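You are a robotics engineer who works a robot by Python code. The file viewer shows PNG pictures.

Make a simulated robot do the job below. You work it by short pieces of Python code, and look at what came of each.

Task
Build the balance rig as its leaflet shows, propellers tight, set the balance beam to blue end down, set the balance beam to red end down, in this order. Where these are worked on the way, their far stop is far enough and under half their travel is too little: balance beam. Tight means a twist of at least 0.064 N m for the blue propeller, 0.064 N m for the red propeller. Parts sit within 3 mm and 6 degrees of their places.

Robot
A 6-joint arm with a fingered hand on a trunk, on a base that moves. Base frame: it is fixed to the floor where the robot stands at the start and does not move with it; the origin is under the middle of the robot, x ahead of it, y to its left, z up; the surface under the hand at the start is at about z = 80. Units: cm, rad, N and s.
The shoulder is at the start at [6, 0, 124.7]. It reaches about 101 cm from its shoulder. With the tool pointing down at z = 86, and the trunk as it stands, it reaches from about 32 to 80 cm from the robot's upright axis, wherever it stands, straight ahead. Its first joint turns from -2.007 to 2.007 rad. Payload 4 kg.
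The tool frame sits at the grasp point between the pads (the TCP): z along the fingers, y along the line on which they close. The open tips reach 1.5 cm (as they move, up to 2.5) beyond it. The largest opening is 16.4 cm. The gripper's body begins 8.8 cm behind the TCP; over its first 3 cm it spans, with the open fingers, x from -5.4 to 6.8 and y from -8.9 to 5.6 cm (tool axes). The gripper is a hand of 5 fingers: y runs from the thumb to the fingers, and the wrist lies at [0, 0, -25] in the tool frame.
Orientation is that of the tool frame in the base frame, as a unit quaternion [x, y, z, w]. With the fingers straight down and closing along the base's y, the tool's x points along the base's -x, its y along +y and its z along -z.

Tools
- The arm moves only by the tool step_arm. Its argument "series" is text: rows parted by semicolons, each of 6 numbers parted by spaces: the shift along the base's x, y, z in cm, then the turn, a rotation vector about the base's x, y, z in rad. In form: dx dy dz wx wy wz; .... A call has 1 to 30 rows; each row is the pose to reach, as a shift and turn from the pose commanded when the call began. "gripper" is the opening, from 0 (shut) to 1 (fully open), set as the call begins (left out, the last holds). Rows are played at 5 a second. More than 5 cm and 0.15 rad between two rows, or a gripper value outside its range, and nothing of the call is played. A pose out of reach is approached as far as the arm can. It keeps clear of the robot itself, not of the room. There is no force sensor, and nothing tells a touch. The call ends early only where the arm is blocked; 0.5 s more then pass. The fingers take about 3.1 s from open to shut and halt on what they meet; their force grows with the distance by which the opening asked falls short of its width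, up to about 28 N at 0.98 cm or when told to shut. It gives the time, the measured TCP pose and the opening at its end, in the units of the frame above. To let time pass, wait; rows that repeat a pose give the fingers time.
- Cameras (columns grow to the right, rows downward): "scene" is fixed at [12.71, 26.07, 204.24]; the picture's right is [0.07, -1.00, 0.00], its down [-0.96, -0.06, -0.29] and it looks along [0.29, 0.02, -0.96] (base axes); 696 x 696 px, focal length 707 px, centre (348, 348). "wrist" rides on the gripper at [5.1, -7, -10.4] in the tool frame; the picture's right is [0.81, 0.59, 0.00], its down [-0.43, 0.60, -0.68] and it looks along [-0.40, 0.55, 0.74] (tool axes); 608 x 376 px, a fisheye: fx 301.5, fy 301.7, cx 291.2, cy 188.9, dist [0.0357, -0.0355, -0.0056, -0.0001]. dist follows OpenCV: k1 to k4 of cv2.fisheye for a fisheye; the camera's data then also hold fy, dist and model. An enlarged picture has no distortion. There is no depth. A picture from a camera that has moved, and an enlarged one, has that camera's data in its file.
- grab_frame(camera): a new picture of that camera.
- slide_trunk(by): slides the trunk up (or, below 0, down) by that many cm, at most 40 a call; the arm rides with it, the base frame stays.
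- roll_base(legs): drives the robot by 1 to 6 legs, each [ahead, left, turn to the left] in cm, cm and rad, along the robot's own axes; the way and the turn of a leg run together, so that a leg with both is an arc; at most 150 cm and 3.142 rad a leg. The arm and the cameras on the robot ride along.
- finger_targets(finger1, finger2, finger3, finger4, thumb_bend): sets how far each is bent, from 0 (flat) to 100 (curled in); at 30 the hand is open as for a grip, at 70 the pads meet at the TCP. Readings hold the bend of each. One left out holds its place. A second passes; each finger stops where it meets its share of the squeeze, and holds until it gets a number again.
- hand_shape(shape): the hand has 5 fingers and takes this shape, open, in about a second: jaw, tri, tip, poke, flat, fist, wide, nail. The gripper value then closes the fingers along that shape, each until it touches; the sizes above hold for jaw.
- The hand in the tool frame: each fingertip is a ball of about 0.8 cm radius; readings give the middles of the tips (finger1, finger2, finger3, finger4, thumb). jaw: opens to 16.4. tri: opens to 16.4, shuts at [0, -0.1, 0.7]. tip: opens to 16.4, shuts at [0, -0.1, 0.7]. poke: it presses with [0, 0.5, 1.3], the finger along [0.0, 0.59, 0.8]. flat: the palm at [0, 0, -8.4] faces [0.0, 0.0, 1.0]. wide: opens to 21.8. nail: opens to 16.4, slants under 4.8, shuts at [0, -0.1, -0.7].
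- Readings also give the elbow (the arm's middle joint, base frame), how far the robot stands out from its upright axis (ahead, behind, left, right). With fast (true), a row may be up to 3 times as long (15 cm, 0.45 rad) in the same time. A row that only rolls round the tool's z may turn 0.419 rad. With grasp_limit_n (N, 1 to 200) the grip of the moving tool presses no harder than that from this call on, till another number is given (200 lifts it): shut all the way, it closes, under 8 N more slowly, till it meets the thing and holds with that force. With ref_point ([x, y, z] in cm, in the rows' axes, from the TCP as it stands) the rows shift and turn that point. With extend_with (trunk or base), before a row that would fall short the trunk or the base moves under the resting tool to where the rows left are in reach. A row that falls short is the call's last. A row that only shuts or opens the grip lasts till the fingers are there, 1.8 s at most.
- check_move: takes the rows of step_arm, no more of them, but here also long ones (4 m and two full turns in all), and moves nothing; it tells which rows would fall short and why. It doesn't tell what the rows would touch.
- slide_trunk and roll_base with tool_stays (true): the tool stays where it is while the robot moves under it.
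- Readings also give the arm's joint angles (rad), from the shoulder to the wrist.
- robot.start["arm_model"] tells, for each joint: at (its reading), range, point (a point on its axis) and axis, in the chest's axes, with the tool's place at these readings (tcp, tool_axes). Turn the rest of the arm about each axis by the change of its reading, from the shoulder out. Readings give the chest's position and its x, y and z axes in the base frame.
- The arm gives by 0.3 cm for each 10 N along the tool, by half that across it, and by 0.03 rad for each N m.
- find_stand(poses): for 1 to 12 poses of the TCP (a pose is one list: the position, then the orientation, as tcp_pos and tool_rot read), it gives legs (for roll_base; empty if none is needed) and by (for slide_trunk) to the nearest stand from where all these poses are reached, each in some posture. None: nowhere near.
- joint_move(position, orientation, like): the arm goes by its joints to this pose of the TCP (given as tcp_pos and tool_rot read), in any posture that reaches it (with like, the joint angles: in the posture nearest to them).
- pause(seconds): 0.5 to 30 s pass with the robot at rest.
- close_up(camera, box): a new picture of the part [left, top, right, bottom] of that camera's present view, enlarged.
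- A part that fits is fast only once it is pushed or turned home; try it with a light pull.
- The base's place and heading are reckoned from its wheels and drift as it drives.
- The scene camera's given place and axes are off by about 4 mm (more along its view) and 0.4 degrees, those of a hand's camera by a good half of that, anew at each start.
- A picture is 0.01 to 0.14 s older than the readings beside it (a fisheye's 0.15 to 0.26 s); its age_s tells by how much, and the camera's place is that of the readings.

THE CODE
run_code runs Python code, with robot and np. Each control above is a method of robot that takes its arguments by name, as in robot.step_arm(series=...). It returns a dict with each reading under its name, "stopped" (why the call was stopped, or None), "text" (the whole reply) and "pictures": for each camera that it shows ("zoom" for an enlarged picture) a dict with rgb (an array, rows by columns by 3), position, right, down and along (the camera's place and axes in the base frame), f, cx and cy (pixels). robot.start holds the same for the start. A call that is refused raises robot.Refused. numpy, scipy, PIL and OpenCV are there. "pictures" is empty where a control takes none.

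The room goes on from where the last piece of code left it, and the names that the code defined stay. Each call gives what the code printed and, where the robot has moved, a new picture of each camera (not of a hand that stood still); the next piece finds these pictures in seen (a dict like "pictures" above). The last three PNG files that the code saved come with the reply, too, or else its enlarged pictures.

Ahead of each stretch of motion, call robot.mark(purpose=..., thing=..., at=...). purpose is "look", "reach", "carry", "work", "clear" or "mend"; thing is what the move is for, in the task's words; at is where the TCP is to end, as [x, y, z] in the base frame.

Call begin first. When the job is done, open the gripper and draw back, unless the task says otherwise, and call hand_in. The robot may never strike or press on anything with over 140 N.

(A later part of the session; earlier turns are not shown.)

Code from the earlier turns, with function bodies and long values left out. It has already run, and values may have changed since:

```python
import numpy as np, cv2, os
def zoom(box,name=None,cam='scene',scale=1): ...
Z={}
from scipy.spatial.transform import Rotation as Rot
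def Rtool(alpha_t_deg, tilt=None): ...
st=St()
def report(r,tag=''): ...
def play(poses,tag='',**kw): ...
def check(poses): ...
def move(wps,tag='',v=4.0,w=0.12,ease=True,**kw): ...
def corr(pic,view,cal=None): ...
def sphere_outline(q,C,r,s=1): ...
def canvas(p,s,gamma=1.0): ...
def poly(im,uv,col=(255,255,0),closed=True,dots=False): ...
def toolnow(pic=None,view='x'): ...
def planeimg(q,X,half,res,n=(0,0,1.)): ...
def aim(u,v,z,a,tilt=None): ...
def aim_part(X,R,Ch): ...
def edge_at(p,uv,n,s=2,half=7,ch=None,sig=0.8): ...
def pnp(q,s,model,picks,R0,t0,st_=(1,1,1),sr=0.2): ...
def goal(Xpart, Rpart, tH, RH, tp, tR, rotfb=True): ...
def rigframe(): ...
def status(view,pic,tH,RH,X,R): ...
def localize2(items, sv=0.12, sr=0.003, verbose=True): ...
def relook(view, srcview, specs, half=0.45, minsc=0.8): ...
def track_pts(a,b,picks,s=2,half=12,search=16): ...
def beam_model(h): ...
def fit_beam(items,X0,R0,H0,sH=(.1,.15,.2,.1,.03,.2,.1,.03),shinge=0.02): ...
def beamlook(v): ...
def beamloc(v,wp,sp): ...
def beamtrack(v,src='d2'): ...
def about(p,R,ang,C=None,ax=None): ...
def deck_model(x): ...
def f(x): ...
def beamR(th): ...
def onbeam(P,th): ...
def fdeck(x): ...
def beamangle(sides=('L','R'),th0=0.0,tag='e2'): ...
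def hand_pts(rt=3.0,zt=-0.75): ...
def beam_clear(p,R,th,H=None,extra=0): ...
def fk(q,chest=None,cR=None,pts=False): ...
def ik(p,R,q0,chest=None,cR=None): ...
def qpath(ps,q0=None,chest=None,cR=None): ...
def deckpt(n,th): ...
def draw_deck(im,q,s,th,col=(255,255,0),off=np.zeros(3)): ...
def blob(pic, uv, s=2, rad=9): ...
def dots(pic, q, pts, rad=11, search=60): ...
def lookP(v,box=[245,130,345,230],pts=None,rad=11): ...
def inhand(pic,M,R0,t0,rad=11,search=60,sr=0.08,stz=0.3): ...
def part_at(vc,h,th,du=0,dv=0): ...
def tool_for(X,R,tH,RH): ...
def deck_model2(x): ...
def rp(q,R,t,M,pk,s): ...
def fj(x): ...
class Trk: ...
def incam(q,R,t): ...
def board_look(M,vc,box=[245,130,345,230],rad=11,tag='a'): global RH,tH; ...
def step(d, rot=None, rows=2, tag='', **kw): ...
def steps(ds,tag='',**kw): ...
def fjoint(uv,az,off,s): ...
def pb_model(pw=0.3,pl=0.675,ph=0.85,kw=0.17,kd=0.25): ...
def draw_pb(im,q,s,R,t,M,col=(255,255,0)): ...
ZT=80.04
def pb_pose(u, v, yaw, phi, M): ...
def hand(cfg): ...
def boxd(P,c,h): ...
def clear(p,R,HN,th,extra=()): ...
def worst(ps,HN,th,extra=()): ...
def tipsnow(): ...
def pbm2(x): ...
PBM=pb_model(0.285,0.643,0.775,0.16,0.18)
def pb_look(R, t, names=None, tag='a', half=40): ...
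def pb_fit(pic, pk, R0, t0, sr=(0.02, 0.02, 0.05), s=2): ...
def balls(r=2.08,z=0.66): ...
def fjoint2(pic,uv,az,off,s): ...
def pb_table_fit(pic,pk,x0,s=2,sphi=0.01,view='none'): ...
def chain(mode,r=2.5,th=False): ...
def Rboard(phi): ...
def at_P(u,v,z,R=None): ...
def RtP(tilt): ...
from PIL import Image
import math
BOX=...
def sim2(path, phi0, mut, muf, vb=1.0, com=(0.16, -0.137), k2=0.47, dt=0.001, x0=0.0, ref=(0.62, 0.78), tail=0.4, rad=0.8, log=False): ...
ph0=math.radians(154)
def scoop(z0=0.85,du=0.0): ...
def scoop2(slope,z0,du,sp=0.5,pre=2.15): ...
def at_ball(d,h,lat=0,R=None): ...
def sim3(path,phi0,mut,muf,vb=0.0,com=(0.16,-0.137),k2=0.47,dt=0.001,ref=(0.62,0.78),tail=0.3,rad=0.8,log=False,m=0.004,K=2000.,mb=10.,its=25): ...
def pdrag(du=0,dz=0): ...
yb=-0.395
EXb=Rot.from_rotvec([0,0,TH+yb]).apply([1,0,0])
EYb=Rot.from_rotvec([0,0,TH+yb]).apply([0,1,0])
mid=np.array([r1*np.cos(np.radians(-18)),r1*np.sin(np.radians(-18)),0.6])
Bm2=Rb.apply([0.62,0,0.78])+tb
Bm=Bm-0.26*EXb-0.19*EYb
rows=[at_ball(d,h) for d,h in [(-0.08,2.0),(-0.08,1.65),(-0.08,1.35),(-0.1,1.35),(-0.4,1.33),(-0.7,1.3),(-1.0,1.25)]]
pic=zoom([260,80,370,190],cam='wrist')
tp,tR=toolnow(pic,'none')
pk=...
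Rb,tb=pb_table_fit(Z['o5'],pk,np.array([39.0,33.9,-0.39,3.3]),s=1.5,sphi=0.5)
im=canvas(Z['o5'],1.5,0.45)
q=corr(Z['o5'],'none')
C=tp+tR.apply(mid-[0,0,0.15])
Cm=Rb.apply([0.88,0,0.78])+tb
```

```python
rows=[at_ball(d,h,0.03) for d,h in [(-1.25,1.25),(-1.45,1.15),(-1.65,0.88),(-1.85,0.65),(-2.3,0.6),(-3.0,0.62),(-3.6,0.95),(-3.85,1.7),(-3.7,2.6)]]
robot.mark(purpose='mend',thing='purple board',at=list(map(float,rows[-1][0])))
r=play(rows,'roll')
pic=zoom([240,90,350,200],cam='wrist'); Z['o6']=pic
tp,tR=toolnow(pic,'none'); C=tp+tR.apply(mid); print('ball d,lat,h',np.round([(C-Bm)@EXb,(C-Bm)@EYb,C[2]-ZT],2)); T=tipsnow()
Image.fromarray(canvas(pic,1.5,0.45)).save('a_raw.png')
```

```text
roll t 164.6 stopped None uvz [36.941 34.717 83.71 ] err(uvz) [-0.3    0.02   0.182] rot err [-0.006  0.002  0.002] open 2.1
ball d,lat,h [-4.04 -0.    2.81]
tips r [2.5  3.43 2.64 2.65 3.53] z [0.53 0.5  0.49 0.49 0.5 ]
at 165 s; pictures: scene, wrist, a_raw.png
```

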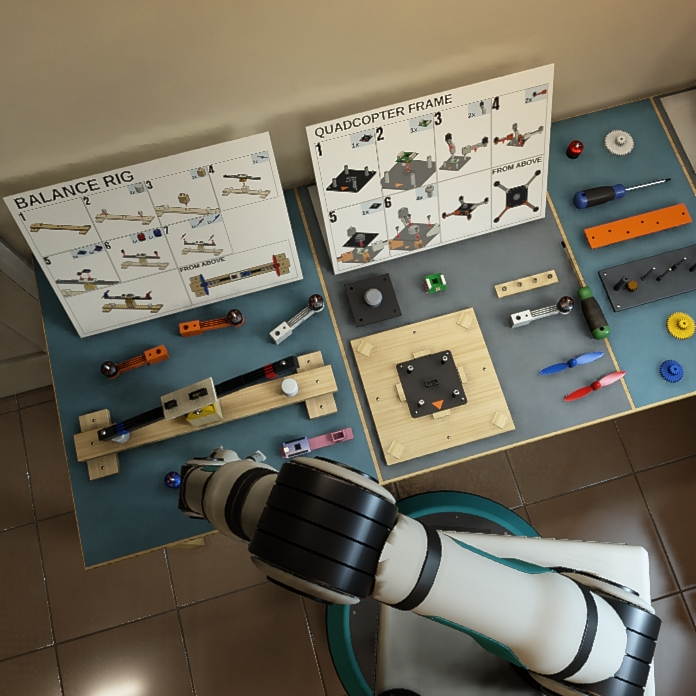

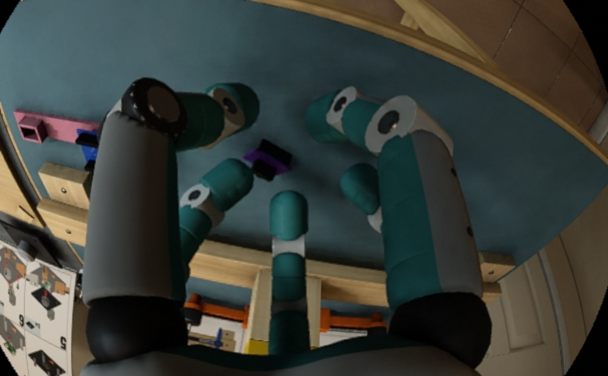

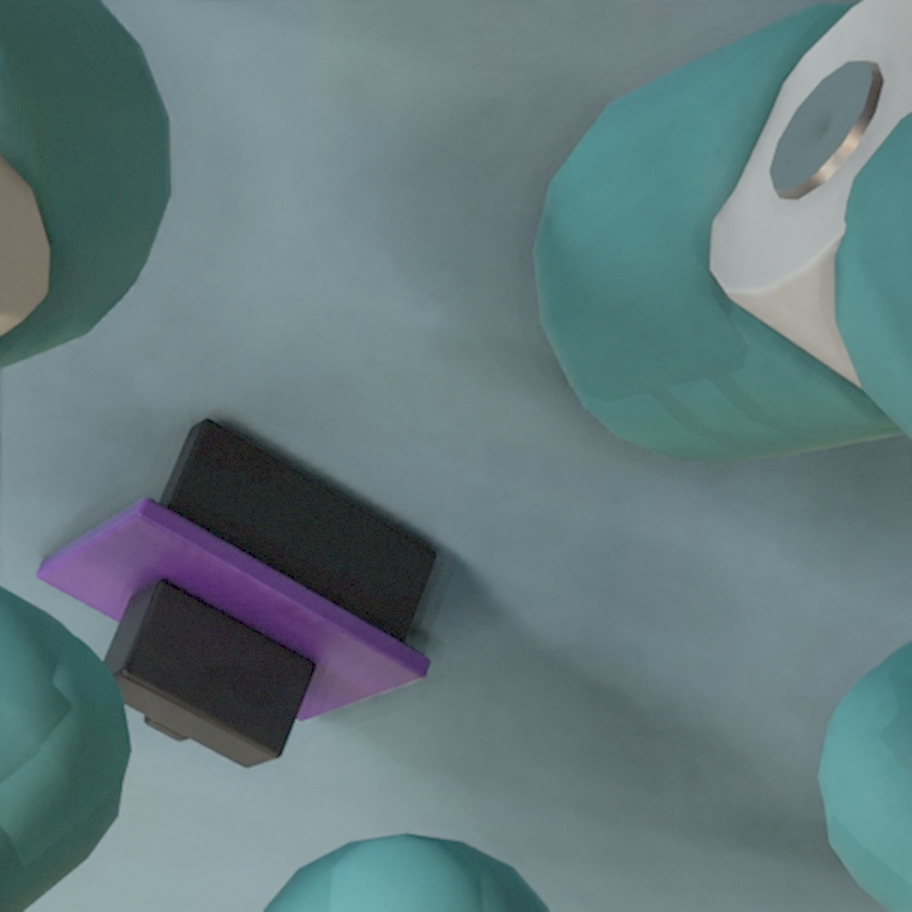

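```python
pk={'BR':(192,429),'CR':(208,418),'CL':(437,554),'DR':(147,498),'dR':(141,513),'DL':(431,660),'dL':(424,676),'aR':(38,574),'eR':(161,579),'eL':(315,663),'ER':(124,668),'EL':(280,755),'GL':(247,767),'FR':(145,720),'FL':(178,740)}
Rb,tb=pb_table_fit(Z['o6'],pk,np.array([39.0,33.9,-0.39,2.687]),s=1.5,sphi=0.01)
im=canvas(Z['o6'],1.5,0.45); q=corr(Z['o6'],'none'); draw_pb(im,q,1.5,Rb,tb,PBM); Image.fromarray(im).save('a.png')
Cm=Rb.apply([0.62,0,0.78])+tb; print('B',(Cm-Bm)@EXb,(Cm-Bm)@EYb,Cm[2]-ZT)
def p2(du=0,dz=0):
    P=[(-0.08,2.1),(-0.08,1.5),(-0.5,1.48),(-1.0,1.42),(-1.25,1.42),(-1.45,1.33),(-1.65,1.07),(-1.85,0.85),(-2.3,0.82),(-3.0,0.82),(-3.6,1.1),(-3.85,1.9)]
    return [(0.2*i,a+du,max(0.82,b+dz)) for i,(a,b) in enumerate(P)]
for com in((0.16,-0.137),(0,-0.08),(0,0.1),(0,-0.3)):
  for mut in (0.25,0.35,0.5):
    print(com,mut,[sim3(p2(du,dz),ph0,mut,muf,com=com) for muf,du,dz in((0.6,0,0),(1.0,0,0),(0.6,-0.2,0.1))])
```

```text
board [39.457 33.78  -0.399  2.681  0.127] [-22.841 153.609] res 5.3
B 0.10537959366374708 0.039504843361160794 0.13994608399750064
(0.16, -0.137) 0.25 [(154, 1.1, 6, 26), (154, 1.0, 6, 25), (154, 0.8, 2, 1)]
(0.16, -0.137) 0.35 [(154, 0.9, 6, 26), (154, 0.9, 6, 27), (154, 0.8, 2, 1)]
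(0.16, -0.137) 0.5 [(154, 0.8, 6, 26), (154, 0.8, 6, 26), (154, 0.8, 2, 1)]
(0, -0.08) 0.25 [(154, 1.0, 6, 29), (154, 0.9, 6, 29), (154, 0.9, 2, 1)]
(0, -0.08) 0.35 [(154, 1.0, 6, 30), (154, 1.0, 6, 31), (154, 0.9, 2, 1)]
(0, -0.08) 0.5 [(154, 0.9, 6, 30), (154, 0.9, 6, 31), (154, 0.9, 2, 1)]
(0, 0.1) 0.25 [(154, 0.8, 6, 28), (154, 0.7, 6, 28), (154, 0.9, 2, 1)]
(0, 0.1) 0.35 [(154, 0.9, 6, 29), (154, 0.9, 6, 29), (154, 0.9, 2, 1)]
(0, 0.1) 0.5 [(154, 0.9, 6, 29), (154, 0.9, 6, 29), (154, 0.9, 2, 1)]
(0, -0.3) 0.25 [(154, 1.1, 6, 30), (154, 1.1, 6, 30), (154, 1.0, 2, 1)]
(0, -0.3) 0.35 [(154, 1.1, 6, 31), (154, 1.1, 6, 32), (154, 1.0, 2, 1)]
(0, -0.3) 0.5 [(154, 1.1, 6, 31), (154, 1.1, 6, 32), (154, 1.0, 2, 1)]
at 165 s; pictures: a.png
```

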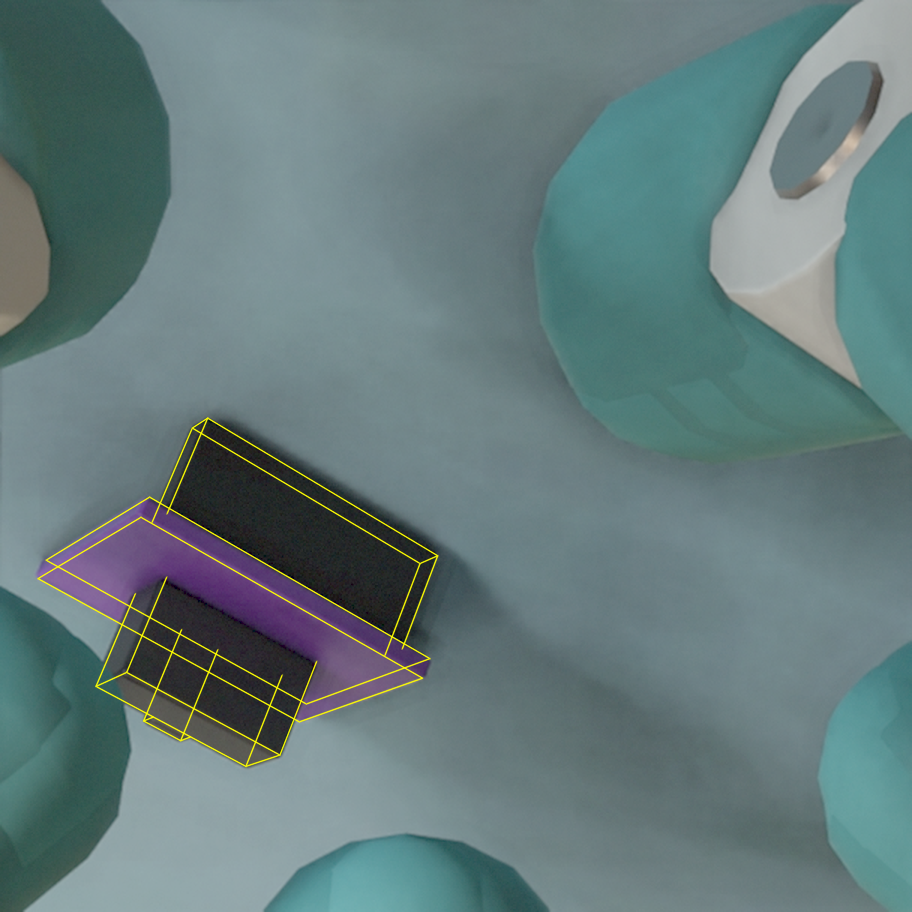

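```python
def p3(D1,S,H=1.5,du=0):
    P=[(-0.08,2.1),(-0.08,H),(-0.08+(D1+0.08)/3,H),(-0.08+(D1+0.08)*2/3,H),(D1,H),(D1+S/3,H-0.23),(D1+2*S/3,H-0.46),(D1+S,0.82),(D1+S-0.6,0.82),(D1+S-1.4,0.82),(D1+S-2.2,1.0)]
    return [(0.2*i,a+du,max(0.82,b)) for i,(a,b) in enumerate(P)]
for D1 in (-0.6,-0.8,-1.0,-1.15):
  for S in (0.2,-0.2):
    print(D1,S,[sim3(p3(D1,S,H),ph0,mut,muf,its=15) for mut,muf,H in((0.25,0.6,1.5),(0.35,0.6,1.5),(0.35,1.0,1.5),(0.45,0.8,1.5),(0.35,0.8,1.62),(0.35,0.8,1.35))])
```

```text
-0.6 0.2 [(312, 1.3, 18, 31), (312, 0.1, 20, 25), (312, -0.9, 20, 12), (288, -0.9, 19, 8), (312, -0.4, 18, 16), (312, -0.4, 20, 17)]
-0.6 -0.2 [(312, 1.3, 15, 32), (312, 0.2, 16, 26), (312, -0.7, 16, 10), (312, -1.1, 16, 11), (312, -0.3, 16, 17), (312, -0.3, 16, 17)]
-0.8 0.2 [(312, 1.3, 17, 32), (270, 0.7, 17, 26), (312, -0.9, 17, 11), (300, -1.0, 17, 8), (312, -0.4, 17, 17), (312, -0.4, 18, 17)]
-0.8 -0.2 [(312, 0.6, 8, 21), (312, 0.2, 14, 26), (312, -0.8, 13, 10), (312, -1.1, 14, 10), (312, -0.3, 13, 17), (312, -0.3, 13, 17)]
-1.0 0.2 [(312, 1.3, 15, 31), (312, 0.2, 16, 26), (312, -0.8, 15, 10), (312, -1.1, 16, 11), (154, 0.9, 4, 24), (312, -0.3, 16, 17)]
-1.0 -0.2 [(312, -1.0, 6, 13), (312, -0.4, 8, 11), (312, -0.8, 10, 10), (312, -1.1, 10, 10), (154, 0.9, 4, 24), (312, -0.1, 10, 18)]
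-1.15 0.2 [(154, 1.0, 6, 25), (270, 0.8, 14, 26), (312, -0.8, 13, 10), (312, -1.1, 14, 11), (154, 0.9, 4, 24), (312, -0.3, 14, 17)]
-1.15 -0.2 [(154, 1.0, 6, 25), (312, -1.3, 6, 10), (312, -1.1, 6, 10), (312, -1.2, 7, 10), (154, 0.9, 4, 24), (312, -1.0, 9, 9)]
at 165 s; pictures: none, as the robot has not moved
```

```python
Bm=Bm+0.17*EXb+0.06*EYb
ps=at_ball(-0.05,2.05)
robot.mark(purpose='mend',thing='purple board',at=list(map(float,ps[0])))
r=move([at_ball(-0.6,2.5),ps],'pre',v=1.5,w=0.1)
pic=zoom([260,80,370,190],cam='wrist'); Z['o7']=pic
tp,tR=toolnow(pic,'none'); C=tp+tR.apply(mid); print('ball d,lat,h',np.round([(C-Bm)@EXb,(C-Bm)@EYb,C[2]-ZT],2)); T=tipsnow()
im=canvas(pic,1.5,0.45); Image.fromarray(im).save('a_raw.png')
```

```text
pre t 165.8 stopped None uvz [40.673 33.216 83.15 ] err(uvz) [-0.105 -0.039  0.172] rot err [-0.005  0.004  0.002] open 2.1
ball d,lat,h [-0.18 -0.11  2.17]
tips r [2.53 3.41 2.61 2.58 3.57] z [0.57 0.55 0.54 0.54 0.54]
at 166 s; pictures: scene, wrist, a_raw.png
```

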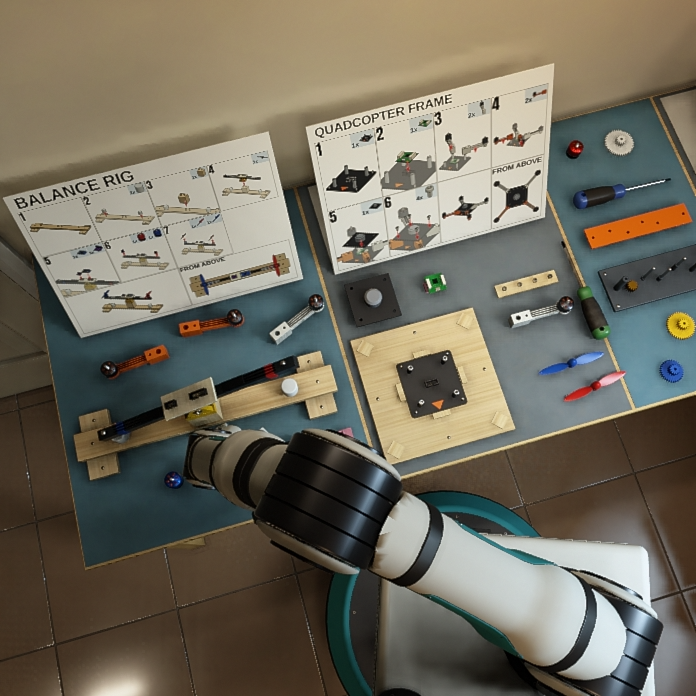

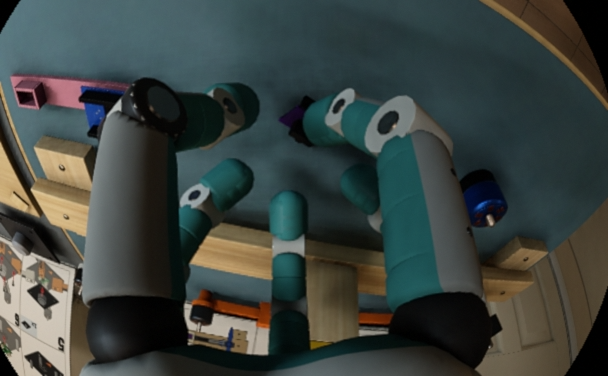

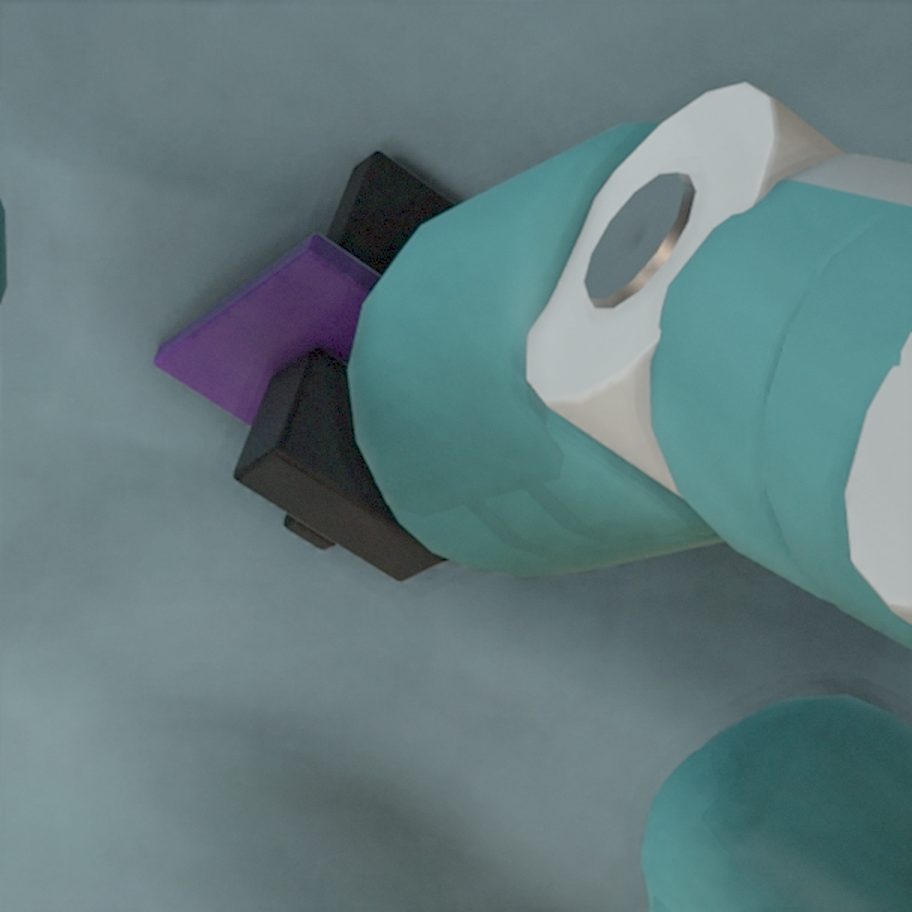

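```python
pk={'BR':(353,170),'CR':(378,150),'DR':(315,233),'dR':(308,250),'AR':(160,347),'aR':(153,364),'GR':(234,476),'ER':(278,449),'eR':(315,348),'FR':(284,524),'FL':(323,549),'GL':(401,581),'gR':(273,376)}
Rb,tb=pb_table_fit(Z['o7'],pk,np.array([39.4,33.8,-0.39,2.687]),s=1.5,sphi=0.004)
Cm=Rb.apply([0.62,0,0.78])+tb; print('B',(Cm-Bm)@EXb,(Cm-Bm)@EYb,Cm[2]-ZT)
C=tp+tR.apply([2.5*np.cos(np.radians(-18)),2.5*np.sin(np.radians(-18)),0.55]); print('ball rel B',np.round([(C-Cm)@EXb,(C-Cm)@EYb,C[2]-Cm[2]],2))
```

```text
board [39.624 33.666 -0.391  2.687 -0.118] [-22.396 153.929] res 5.4
B 0.13605125842616297 -0.06783282170045664 -0.11515244632083466
ball rel B [-0.42 -0.04  2.32]
at 166 s; pictures: none, as the robot has not moved
```

```python
rows=[at_ball(d,h,0.03) for d,h in [(0.2,1.9),(0.2,1.6),(0.2,1.35),(0.15,1.33),(-0.15,1.32),(-0.5,1.3),(-0.8,1.25),(-0.92,1.05),(-1.0,0.83),(-1.05,0.62)]]
r=play(rows,'drag')
pic=zoom([260,80,370,190],cam='wrist'); Z['o8']=pic
tp,tR=toolnow(pic,'none'); C=tp+tR.apply(mid); print('ball d,lat,h',np.round([(C-Bm)@EXb,(C-Bm)@EYb,C[2]-ZT],2)); T=tipsnow()
Image.fromarray(canvas(pic,1.5,0.45)).save('a_raw.png')
```

```text
drag t 168.3 stopped None uvz [39.816 33.968 81.75 ] err(uvz) [-0.051  0.301  0.202] rot err [-0.002  0.005  0.004] open 2.04
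ball d,lat,h [-1.15  0.23  0.81]
tips r [2.22 3.45 2.62 2.64 3.55] z [0.48 0.51 0.51 0.51 0.51]
at 168 s; pictures: scene, wrist, a_raw.png
```

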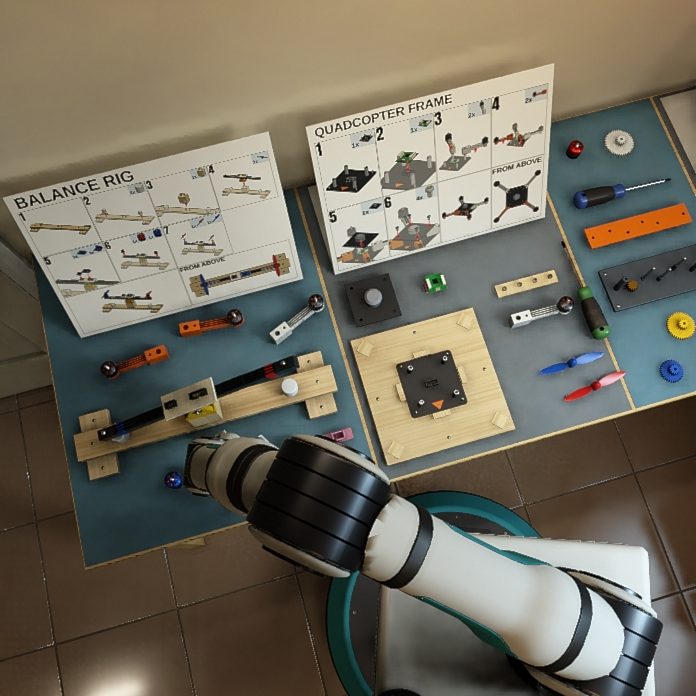

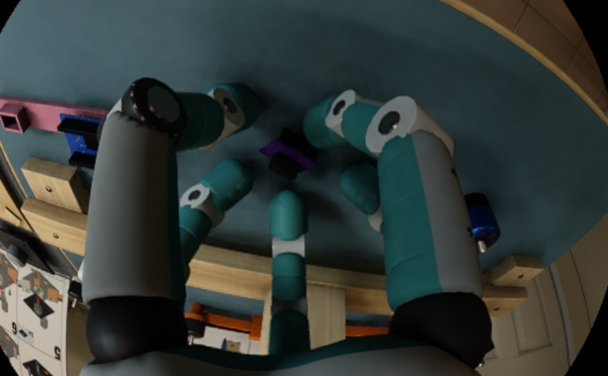

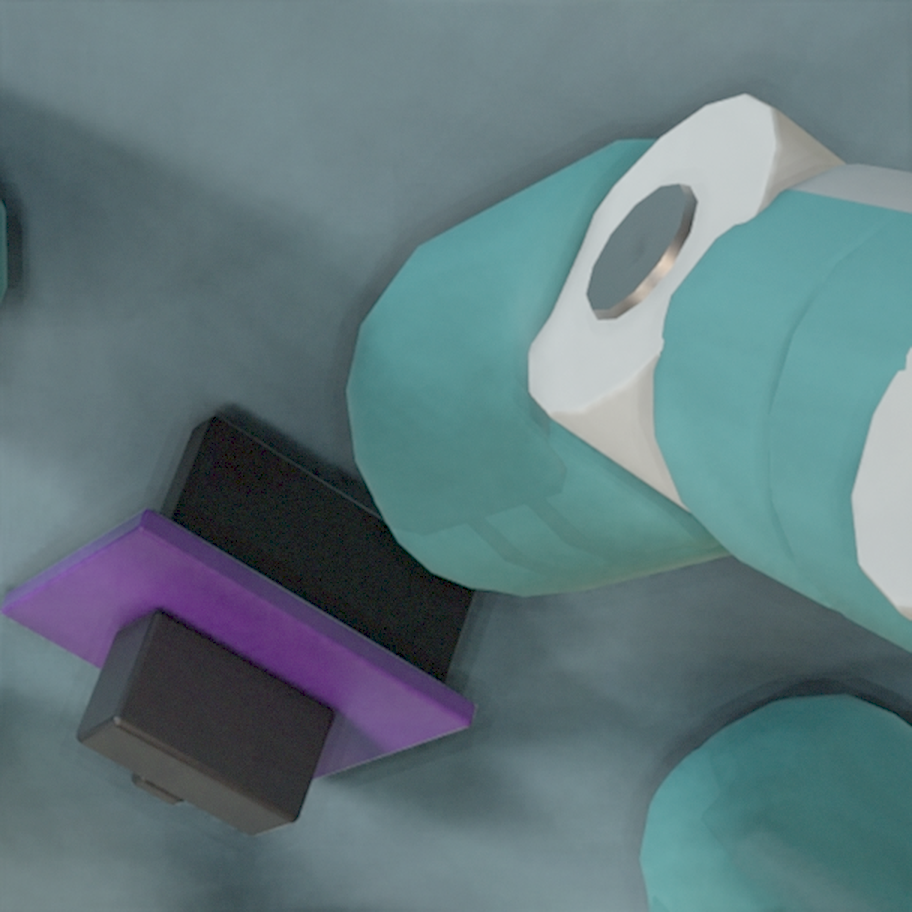

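```python
pk={'BR':(194,430),'CR':(218,414),'DR':(147,508),'dR':(141,526),'AR':(8,594),'aR':(2,610),'GR':(78,738),'ER':(118,718),'eR':(160,610),'eL':(335,712),'EL':(296,820),'FR':(132,781),'FL':(174,805),'GL':(250,834),'DL':(477,706),'dL':(471,728)}
Rb,tb=pb_table_fit(Z['o8'],pk,np.array([39.9,33.8,-0.39,2.687]),s=1.5,sphi=0.004)
Cm=Rb.apply([0.62,0,0.78])+tb; print('B',(Cm-Bm)@EXb,(Cm-Bm)@EYb,Cm[2]-ZT)
for R_ in (0.8,0.9,1.0):
  for muf in (0.4,0.6,1.0):
    def pp(du):
        P=[(-0.1,2.1),(-0.1,1.52),(-0.45,1.5),(-0.8,1.48),(-1.1,1.44),(-1.22,1.24),(-1.3,1.02),(-1.35,0.82),(-1.35,0.82)]
        return [(0.2*i,a+du,b+R_-0.8) for i,(a,b) in enumerate(P)]
    print(R_,muf,[sim3(pp(du),ph0,mut,muf,its=15,rad=R_) for mut,du in((0.25,0.0),(0.35,0.0),(0.45,0.0),(0.35,0.15),(0.35,-0.15))])
```

```text
board [39.869 33.743 -0.394  2.685  0.02 ] [-22.599 153.851] res 5.0
B 0.3314873864732642 0.10006862860312601 0.025446965925837617
0.8 0.4 [(154, 1.2, 5, 25), (235, -0.2, 5, 3), (235, -0.2, 5, 5), (154, 1.5, 6, 27), (154, 0.9, 4, 4)]
0.8 0.6 [(235, -0.2, 5, 13), (235, -0.2, 5, 5), (235, -0.2, 6, 8), (266, 0.4, 8, 12), (154, 1.0, 4, 26)]
0.8 1.0 [(235, -0.2, 5, 13), (239, -0.0, 6, 8), (219, -0.3, 8, 3), (212, -0.1, 10, 3), (154, 1.0, 4, 26)]
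0.9 0.4 [(154, 1.1, 6, 25), (231, -0.0, 6, 6), (231, -0.0, 6, 9), (154, 1.7, 7, 27), (154, 0.9, 4, 2)]
0.9 0.6 [(231, -0.0, 6, 12), (154, 1.3, 6, 26), (231, 0.0, 7, 11), (279, 0.5, 9, 21), (231, -0.2, 4, 3)]
0.9 1.0 [(231, -0.0, 6, 12), (213, -0.2, 8, 2), (213, -0.2, 8, 2), (206, -0.0, 10, 3), (231, -0.2, 4, 5)]
1.0 0.4 [(154, 1.0, 6, 24), (154, 1.3, 6, 26), (154, 1.3, 6, 27), (238, 0.5, 8, 17), (154, 0.8, 5, 1)]
1.0 0.6 [(154, 1.3, 6, 26), (154, 1.6, 6, 27), (234, 0.2, 8, 15), (286, 0.7, 11, 27), (227, -0.0, 5, 4)]
1.0 1.0 [(285, 0.6, 8, 20), (207, -0.0, 8, 2), (208, -0.0, 8, 2), (166, -0.0, 17, 3), (228, -0.0, 5, 8)]
at 168 s; pictures: none, as the robot has not moved
```

```python
def sim4(paths,vbs,phi0,mut,muf,com=(0.16,-0.137),k2=0.47,dt=0.001,ref=(0.62,0.78),tail=0.3,rad=0.8,log=0,m=0.004,K=2000.,mb=10.,its=15,x0=0):
    V=[(x-com[0],z-com[1]) for b in BOX for x in b[:2] for z in b[2:4]]
    c,s=math.cos(phi0),math.sin(phi0); ph=phi0
    Z=-min(s*x+c*z for x,z in V); X=x0-(c*(ref[0]-com[0])-s*(ref[1]-com[1])); vx=vz=w=0.0
    Ps=[np.array(p,float) for p in paths]; T=Ps[0][-1,0]+tail; out=[]; Fm=0; vm=0
    k=K/m; cd=2*math.sqrt(k*mb); me=mb+cd*dt+k*dt*dt; ib=1/me; B=[[float(P[0,1]),float(P[0,2]),0.0,0.0] for P in Ps]; warm={}; G=[0,0,0.0,0.0]
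    ts=np.arange(int(T/dt)+2)*dt; CX=[np.interp(ts,P[:,0],P[:,1]).tolist() for P in Ps]; CZ=[np.maximum(rad,np.interp(ts,P[:,0],P[:,2])).tolist() for P in Ps]
    for i in range(int(T/dt)):
        c,s=math.cos(ph),math.sin(ph); vz-=981*dt; C=[]
        for j,(x,z) in enumerate(V):
            rx,rz=c*x-s*z,s*x+c*z
            if Z+rz<0.03: C.append([rx,rz,0.0,1.0,Z+rz,mut,0.0,0.0,0.0,j,G])
        for n,bb in enumerate(B):
            bx,bz=bb[:2]; bb[2]=(mb*bb[2]+dt*k*(CX[n][i+1]-bx)+cd*(CX[n][i+1]-CX[n][i]))/me; bb[3]=(mb*bb[3]+dt*k*(CZ[n][i+1]-bz)+cd*(CZ[n][i+1]-CZ[n][i]))/me
            lx=c*(bx-X)+s*(bz-Z)+com[0]; lz=-s*(bx-X)+c*(bz-Z)+com[1]
            for j,b in enumerate(BOX):
                off=max(0,vbs[n]-(b[4] or 1.175))
                if off>=rad: continue
                re=math.sqrt(rad*rad-off*off); qx=min(max(lx,b[0]),b[1]); qz=min(max(lz,b[2]),b[3]); d=math.hypot(qx-lx,qz-lz)
                if 1e-6<d<re+0.03:
                    nx,nz=(qx-lx)/d,(qz-lz)/d; x,z=qx-com[0],qz-com[1]
                    C.append([c*x-s*z,s*x+c*z,c*nx-s*nz,s*nx+c*nz,d-re,muf*rad/re,ib,0.0,0.0,100*(n+1)+j,bb])
        for q in C:
            if q[9] in warm:
                ln,lt=warm[q[9]]; q[7],q[8]=ln,lt; jx=ln*q[2]-lt*q[3]; jz=ln*q[3]+lt*q[2]
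                vx+=jx; vz+=jz; w+=(q[0]*jz-q[1]*jx)/k2; q[10][2]-=jx*q[6]; q[10][3]-=jz*q[6]
        for it in range(its):
            for q in C:
                rx,rz,nx,nz,g,mu,i_,ln,lt,_,bb=q; a=rx*nz-rz*nx
                vn=(vx-bb[2])*nx+(vz-bb[3])*nz+w*a; tgt=-g/dt if g>0 else -g*0.05/dt
                l2=max(0,ln+(tgt-vn)/(1+a*a/k2+i_)); dl=l2-ln; q[7]=l2; vx+=dl*nx; vz+=dl*nz; w+=dl*a/k2; bb[2]-=dl*nx*i_; bb[3]-=dl*nz*i_
                tx,tz=-nz,nx; a=rx*tz-rz*tx; vt=(vx-bb[2])*tx+(vz-bb[3])*tz+w*a
                l3=min(max(lt-vt/(1+a*a/k2+i_),-mu*l2),mu*l2); dl=l3-lt; q[8]=l3; vx+=dl*tx; vz+=dl*tz; w+=dl*a/k2; bb[2]-=dl*tx*i_; bb[3]-=dl*tz*i_
        warm={q[9]:(q[7],q[8]) for q in C}
        F=sum(q[7] for q in C if q[6])/dt*m/100; Fm=max(Fm,F); vm=max(vm,math.hypot(vx,vz))
        X+=vx*dt; Z+=vz*dt; ph+=w*dt
        for bb in B: bb[0]+=bb[2]*dt; bb[1]+=bb[3]*dt
        if log and i%log==0: out.append((round(i*dt,1),round(math.degrees(ph)),round(float(X),2),round(float(F),1)))
    return (round(math.degrees(ph)),round(float(X),1),round(float(Fm)),round(float(vm)))+((out,) if log else ())
def plan(seq,du=0,dz=0,dg=0):
    # seq rows: (f1 u, f1 z, tilt deg, gap to the pair)
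    A=[(0.2*i,u+du,z+dz) for i,(u,z,t,g) in enumerate(seq)]
    Bp=[(0.2*i,u+du+(g+dg)*math.cos(math.radians(t)),z+dz+(g+dg)*math.sin(math.radians(t))) for i,(u,z,t,g) in enumerate(seq)]
    return [A,Bp]
def arc(th,ex=0.2,c=-0.3): return (c-(1.75-ex)*math.sin(math.radians(th)),(1.75-ex)*math.cos(math.radians(th)))
seq=[(-0.05,2.1,7,3.1),(-0.05,1.52,7,3.1),(-0.4,1.5,7,3.1),(-0.75,1.5,7,3.1),(-0.75,1.5,7,2.6),(-0.75,1.5,7,2.05)]
seq+=[arc(16+a)+(7+a,2.05) for a in(7,14,21,27)]
u,z=arc(43); seq+=[(u-0.3,z-0.2,34,2.4),(u-0.7,z-0.3,34,2.6),(u-1.2,z-0.3,30,2.7),(u-1.6,z-0.3,25,3.6),(u-2.4,z-0.2,20,4.6),(u-3.0,z,15,5)]
print(sim4(plan(seq),[0,0.83],ph0,0.3,0.6,log=200))
for mut,muf in((0.2,0.5),(0.3,0.5),(0.3,1.0),(0.45,0.7)):
    print(mut,muf,[sim4(plan(seq,du,dz,dg),[0,0.83],ph0,mut,muf)for du,dz,dg in((0,0,0),(0.1,-0.1,0),(-0.05,0.1,0),(0,0,0.2),(0,0,-0.15))])
```

```text
(154, -0.1, 17, 21, [(0.0, 154, 0.82, 0.0), (0.2, 154, 0.82, 5.6), (0.4, 181, 0.52, 4.5), (0.6, 192, 0.32, 3.1), (0.8, 193, 0.26, 6.7), (1.0, 193, -0.01, 16.4), (1.2, 187, 0.07, 7.8), (1.4, 193, -0.05, 9.5), (1.6, 200, -0.17, 10.4), (1.8, 206, -0.29, 11.0), (2.0, 208, -0.33, 7.2), (2.2, 208, -0.54, 4.8), (2.4, 208, -0.84, 5.0), (2.6, 195, -0.58, 0.0), (2.8, 154, -0.11, 0.0), (3.0, 154, -0.11, 0.0), (3.2, 154, -0.11, 0.0)])
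0.2 0.5 [(154, -1.0, 19, 21), (154, -0.9, 19, 20), (154, 0.3, 4, 22), (154, -0.6, 15, 21), (154, -1.1, 23, 23)]
0.3 0.5 [(154, -0.1, 17, 21), (154, -0.6, 15, 20), (154, 0.0, 7, 22), (154, 0.1, 14, 21), (154, -0.2, 20, 25)]
0.3 1.0 [(154, -0.1, 16, 21), (154, -0.1, 17, 20), (154, -0.0, 13, 21), (154, 0.0, 12, 22), (154, -0.2, 19, 21)]
0.45 0.7 [(154, 0.1, 16, 22), (154, 0.2, 18, 22), (154, 0.2, 7, 23), (154, 0.2, 12, 22), (154, -0.1, 18, 20)]
at 168 s; pictures: none, as the robot has not moved
```

```python
import shutil; print(shutil.which('gcc'),shutil.which('cc'))
def mk(T0=18,D1=-0.75,g0=3.0,g1=2.1,T1=34,ex=0.2):
    seq=[(-0.05,2.1,T0,g0),(-0.05,1.52,T0,g0),((D1-0.05)/2,1.5,T0,g0),(D1,1.5,T0,g0),(D1,1.5,T0,(g0+g1)/2),(D1,1.5,T0,g1)]
    th0=math.degrees(math.atan2(-0.3-D1,1.5))
    seq+=[arc(th0+a*(T1-T0)/3,ex)+(T0+a*(T1-T0)/3,g1) for a in(1,2,3)]
    u,z=seq[-1][:2]; seq+=[(u-0.4,z+0.3,T1,g1),(u-1.0,z+0.5,T1,g1),(u-1.7,z+0.65,T1,g1),(u-2.4,z+1.2,T1,g1)]
    return seq
print(np.round(mk(),2)); print(sim4(plan(mk()),[0,0.83],ph0,0.3,0.6,log=200))
for kw in (dict(),dict(T0=14),dict(T0=22,T1=38),dict(g0=2.3,g1=2.3)):
  print(kw)
  for mut,muf in((0.2,0.5),(0.3,0.5),(0.3,1.0),(0.45,0.7)):
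    print(' ',mut,muf,[sim4(plan(mk(**kw),du,dz,dg),[0,0.83],ph0,mut,muf,its=10)for du,dz,dg in((0,0,0),(0.1,-0.1,0),(-0.05,0.1,0),(0,0,0.2),(0,0,-0.15))])
```

```text
None None
[[-0.05  2.1  18.    3.  ]
 [-0.05  1.52 18.    3.  ]
 [-0.4   1.5  18.    3.  ]
 [-0.75  1.5  18.    3.  ]
 [-0.75  1.5  18.    2.55]
 [-0.75  1.5  18.    2.1 ]
 [-0.88  1.44 23.33  2.1 ]
 [-1.01  1.38 28.67  2.1 ]
 [-1.14  1.3  34.    2.1 ]
 [-1.54  1.6  34.    2.1 ]
 [-2.14  1.8  34.    2.1 ]
 [-2.84  1.95 34.    2.1 ]
 [-3.54  2.5  34.    2.1 ]]
(214, -2.3, 6, 8, [(0.0, 154, 0.82, 0.0), (0.2, 154, 0.82, 5.6), (0.4, 181, 0.52, 4.5), (0.6, 192, 0.32, 3.1), (0.8, 192, 0.32, 3.1), (1.0, 193, 0.3, 4.4), (1.2, 199, 0.19, 4.2), (1.4, 204, 0.09, 4.0), (1.6, 211, 0.02, 2.5), (1.8, 214, -0.33, 1.0), (2.0, 214, -0.93, 1.0), (2.2, 214, -1.63, 1.0), (2.4, 214, -2.33, 1.0), (2.6, 214, -2.33, 1.0)])
{}
  0.2 0.5 [(214, -2.3, 6, 18), (214, -2.2, 8, 14), (154, 0.7, 3, 22), (154, 1.1, 6, 25), (213, -2.4, 8, 18)]
  0.3 0.5 [(214, -2.3, 6, 9), (214, -2.2, 8, 5), (218, -2.3, 3, 6), (154, 1.2, 6, 26), (213, -2.4, 7, 9)]
  0.3 1.0 [(214, -2.3, 6, 9), (216, -2.2, 8, 13), (219, -2.3, 3, 6), (154, 1.0, 6, 26), (211, -2.4, 7, 9)]
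  0.45 0.7 [(212, -2.3, 6, 5), (214, -2.2, 8, 5), (209, -2.4, 3, 5), (154, 0.9, 6, 26), (212, -2.4, 7, 5)]
{'T0': 14}
  0.2 0.5 [(214, -2.4, 6, 18), (214, -2.3, 10, 14), (154, 0.7, 3, 22), (154, 0.9, 6, 25), (213, -2.5, 9, 18)]
  0.3 0.5 [(214, -2.4, 6, 9), (214, -2.3, 10, 5), (214, -2.5, 3, 6), (154, 1.1, 6, 26), (213, -2.5, 9, 9)]
  0.3 1.0 [(214, -2.4, 6, 9), (214, -2.3, 9, 5), (214, -2.5, 3, 6), (154, 1.0, 6, 26), (211, -2.5, 9, 9)]
  0.45 0.7 [(214, -2.4, 6, 5), (214, -2.3, 10, 5), (215, -2.4, 3, 6), (154, 0.8, 6, 26), (213, -2.5, 9, 5)]
{'T0': 22, 'T1': 38}
  0.2 0.5 [(222, -2.2, 6, 18), (218, -2.2, 8, 14), (154, 0.7, 3, 22), (154, 1.2, 6, 25), (217, -2.4, 6, 18)]
  0.3 0.5 [(221, -2.2, 6, 9), (218, -2.2, 8, 6), (154, 1.1, 3, 26), (154, 1.3, 6, 26), (217, -2.4, 7, 9)]
  0.3 1.0 [(154, 1.0, 6, 26), (154, 0.9, 8, 26), (154, 1.0, 3, 26), (154, 1.0, 6, 26), (216, -2.4, 6, 9)]
  0.45 0.7 [(154, 0.9, 6, 26), (154, 0.8, 8, 26), (154, 0.9, 3, 26), (154, 0.9, 6, 26), (217, -2.4, 7, 11)]
{'g0': 2.3, 'g1': 2.3}
  0.2 0.5 [(154, 1.1, 6, 25), (154, 1.0, 8, 24), (154, 0.6, 3, 21), (154, 0.7, 6, 21), (154, 1.1, 6, 25)]
  0.3 0.5 [(154, 1.2, 6, 26), (154, 1.2, 8, 26), (154, 1.1, 3, 26), (154, 1.3, 6, 27), (154, 1.2, 6, 26)]
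  0.3 1.0 [(154, 1.0, 6, 26), (154, 0.9, 8, 26), (154, 1.0, 3, 26), (154, 1.0, 6, 26), (154, 1.0, 6, 26)]
  0.45 0.7 [(154, 0.9, 6, 26), (154, 0.8, 8, 26), (154, 0.9, 3, 26), (154, 0.9, 6, 26), (154, 0.9, 6, 26)]
at 168 s; pictures: none, as the robot has not moved
```

```python
def mk2(T0=16,D1=-0.75,g0=3.0,g1=2.05,T1=34,ex=0.2,op=0.5,sw=((-0.4,0.1),(-0.9,0.2),(-1.5,0.35),(-2.3,0.9))):
    seq=mk(T0,D1,g0,g1,T1,ex)[:9]; u,z=seq[-1][:2]; u-=op*math.cos(math.radians(T1)); z-=op*math.sin(math.radians(T1))
    seq+=[(u,z,T1,g1+op)]+[(u+a,z+b,T1,g1+op) for a,b in sw]
    return seq
print(sim4(plan(mk2()),[0,0.83],ph0,0.3,0.6,log=200))
for kw in (dict(),dict(T1=30),dict(op=0.8,sw=((-0.5,0.2),(-1.1,0.3),(-1.8,0.5),(-2.5,1.1)))):
  print(kw)
  for mut,muf,com in((0.2,0.5,(0.16,-0.137)),(0.3,0.5,(0,-0.08)),(0.3,1.0,(0.16,-0.137)),(0.45,0.7,(0,0.05))):
    print(' ',mut,muf,[sim4(plan(mk2(**kw),du,dz,dg),[0,0.83],ph0,mut,muf,its=10,com=com)for du,dz,dg in((0,0,0),(0.1,-0.1,0),(0.0,0.1,0),(0,0,0.07),(0,0,-0.15))])
```

```text
(312, -1.9, 6, 18, [(0.0, 154, 0.82, 0.0), (0.2, 154, 0.82, 5.6), (0.4, 181, 0.52, 4.5), (0.6, 192, 0.32, 3.1), (0.8, 192, 0.32, 3.1), (1.0, 193, 0.29, 5.8), (1.2, 198, 0.19, 5.8), (1.4, 205, 0.07, 5.5), (1.6, 211, -0.05, 5.0), (1.8, 212, -0.08, 1.6), (2.0, 214, -0.44, 0.1), (2.2, 225, -0.69, 0.0), (2.4, 244, -1.05, 0.0), (2.6, 312, -1.93, 0.0), (2.8, 312, -1.93, 0.0)])
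{}
  0.2 0.5 [(312, -2.0, 6, 18), (312, -2.3, 10, 17), (312, -1.5, 4, 16), (312, -1.8, 6, 18), (312, -2.4, 10, 18)]
  0.3 0.5 [(312, -2.1, 6, 19), (312, -2.4, 10, 19), (312, -1.7, 4, 18), (312, -1.7, 6, 18), (312, -2.5, 9, 18)]
  0.3 1.0 [(312, -2.0, 6, 18), (154, -0.5, 10, 26), (312, -1.6, 4, 17), (312, -1.9, 6, 17), (305, -2.5, 10, 18)]
  0.45 0.7 [(312, -2.0, 6, 16), (154, 0.3, 10, 32), (154, 0.9, 4, 31), (312, -1.7, 6, 16), (154, 0.1, 9, 31)]
{'T1': 30}
  0.2 0.5 [(312, -2.1, 6, 18), (312, -2.3, 10, 18), (312, -1.7, 4, 17), (312, -2.1, 6, 18), (312, -2.4, 9, 18)]
  0.3 0.5 [(312, -2.2, 6, 21), (154, 0.3, 10, 32), (312, -1.6, 4, 18), (312, -2.0, 6, 20), (154, 0.2, 10, 32)]
  0.3 1.0 [(312, -2.1, 6, 18), (300, -2.4, 10, 20), (312, -1.8, 4, 17), (312, -2.0, 6, 19), (300, -2.5, 10, 19)]
  0.45 0.7 [(154, 0.5, 6, 31), (154, 0.2, 10, 31), (154, 0.9, 4, 31), (154, 0.8, 6, 31), (154, 0.0, 9, 31)]
{'op': 0.8, 'sw': ((-0.5, 0.2), (-1.1, 0.3), (-1.8, 0.5), (-2.5, 1.1))}
  0.2 0.5 [(312, -2.0, 6, 18), (312, -2.2, 10, 17), (312, -1.6, 4, 17), (312, -1.8, 6, 18), (312, -2.3, 10, 18)]
  0.3 0.5 [(312, -1.9, 6, 19), (312, -2.0, 10, 19), (312, -1.6, 4, 21), (312, -1.7, 6, 19), (312, -2.2, 9, 19)]
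  0.3 1.0 [(312, -2.0, 6, 18), (312, -2.2, 10, 18), (312, -1.7, 4, 18), (312, -1.8, 6, 18), (312, -2.3, 10, 18)]
  0.45 0.7 [(154, 0.8, 6, 32), (154, 0.6, 10, 32), (154, 0.9, 4, 31), (154, 0.9, 6, 31), (312, -2.2, 9, 16)]
at 168 s; pictures: none, as the robot has not moved
```

```python
Bm=Bm+0.31*EXb+0.08*EYb
def RsT(T): return Rtool(72+np.degrees(yb),Rot.from_rotvec(EYb*np.radians(-T)))
r1=1.0; mid=np.array([r1*np.cos(np.radians(-18)),r1*np.sin(np.radians(-18)),0.55])
Rs=RsT(16); ps=at_ball(0.05,2.1)
print(check([at_ball(-1.2,1.2,0,RsT(a)) for a in (16,24,30,36)]+[at_ball(-3.7,2.3,0,RsT(36))]))
robot.mark(purpose='mend',thing='purple board',at=list(map(float,ps[0])))
r=move([(st.p+[0,0,1.7]-0.1*EXb,st.R),at_ball(-0.3,2.9,0,RsT(14))],'up',v=1.5,w=0.1)
r=robot.finger_targets(finger1=69); report(r); print(r['bend'])
r=move([ps],'pre',v=1.0,w=0.1,ease=False)
pic=zoom([245,95,345,195],cam='wrist'); Z['o9']=pic
tp,tR=toolnow(pic,'none'); C=tp+tR.apply(mid); print('ball d,lat,h',np.round([(C-Bm)@EXb,(C-Bm)@EYb,C[2]-ZT],2)); T=tipsnow()
im=canvas(pic,1.5,0.45); Image.fromarray(im).save('a_raw.png')
```

```text
every row is in reach
fingertips at the last pose, as now bent (base frame): [[20.6, 45.4, 81.7], [21.7, 48.6, 82.3], [24.3, 46.8, 84.2], [24.1, 43.7, 84.2], [21.4, 42.1, 82.3]]
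up t 169.6 stopped None uvz [39.511 33.917 84.02 ] err(uvz) [0.005 0.045 0.304] rot err [-0.    -0.005  0.002] open 2.04
 t 170.6 stopped None uvz [39.508 33.908 83.99 ] err(uvz) [0.002 0.036 0.274] rot err [-0.001 -0.002  0.002] open 1.79
[69.0, 57.0, 61.0, 61.0, 57.0]
pre t 171.5 stopped None uvz [39.692 33.8   83.11 ] err(uvz) [-0.111  0.052  0.166] rot err [-0.002  0.001  0.001] open 1.8
ball d,lat,h [-0.18  0.09  2.19]
tips r [1.03 3.48 2.64 2.66 3.48] z [0.48 0.56 0.57 0.56 0.57]
at 172 s; pictures: scene, wrist, a_raw.png
```

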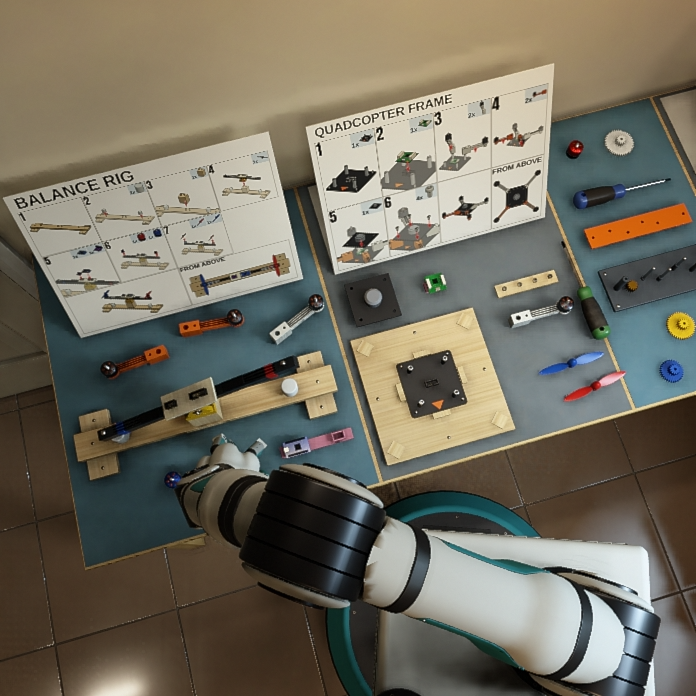

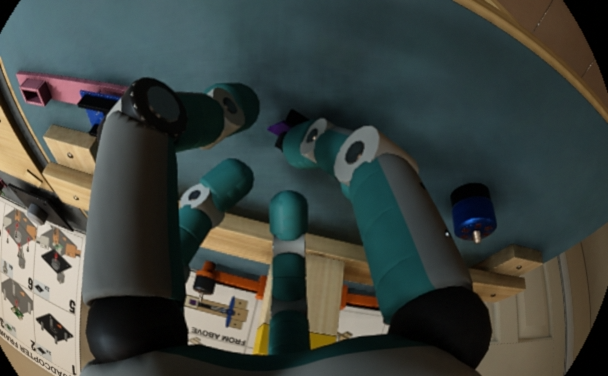

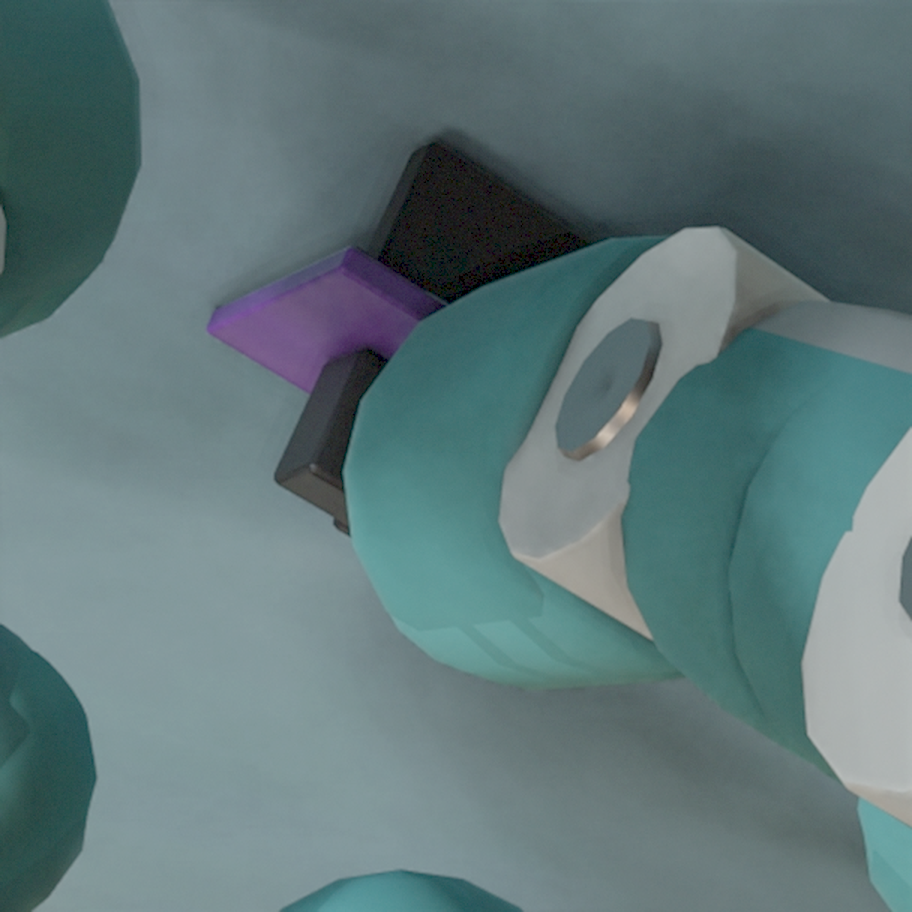

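```python
def fitshow(k,pk,x0,sphi):
    global Rb,tb
    Rb,tb=pb_table_fit(Z[k],pk,np.array(x0),s=1.5,sphi=sphi); q=corr(Z[k],'none')
    dz=min((Rb.apply(v)+tb)[2] for v in PBM.values())-ZT; d=tb-np.array(q['position']); tb=tb-d*dz/d[2]
    im=canvas(Z[k],1.5,0.45); draw_pb(im,q,1.5,Rb,tb,PBM); tp,tR=toolnow(Z[k],'none')
    C=tp+tR.apply(mid); poly(im,sphere_outline(q,C,0.8,1.5),(255,0,0)); Image.fromarray(im).save('a.png')
    for n,P in(('B',[0.62,0,0.78]),('C',[0.88,0,0.78])):
        Cm=Rb.apply(P)+tb; print(n,np.round([(Cm-Bm)@EXb,(Cm-Bm)@EYb],2),'ball rel',np.round([(C-Cm)@EXb,(C-Cm)@EYb,C[2]-Cm[2]],2))
    print('ball in board',Rb.inv().apply(C-tb))
pk={'BR':(414,154),'CR':(435,140),'DR':(350,246),'dR':(342,263),'AR':(216,310),'aR':(207,330),'GR':(275,481),'ER':(313,466),'eR':(366,349),'FR':(334,524),'gR':(326,365)}
fitshow('o9',pk,[39.87,33.74,-0.39,2.687],0.004)
```

```text
board [39.755 33.759 -0.391  2.686 -0.004] [-22.419 153.893] res 8.5
B [-0.09 -0.01] ball rel [-0.09  0.1   2.18]
C [-0.33 -0.01] ball rel [0.15 0.1  2.07]
ball in board [ 1.657  0.1   -1.143]
at 172 s; pictures: a.png
```

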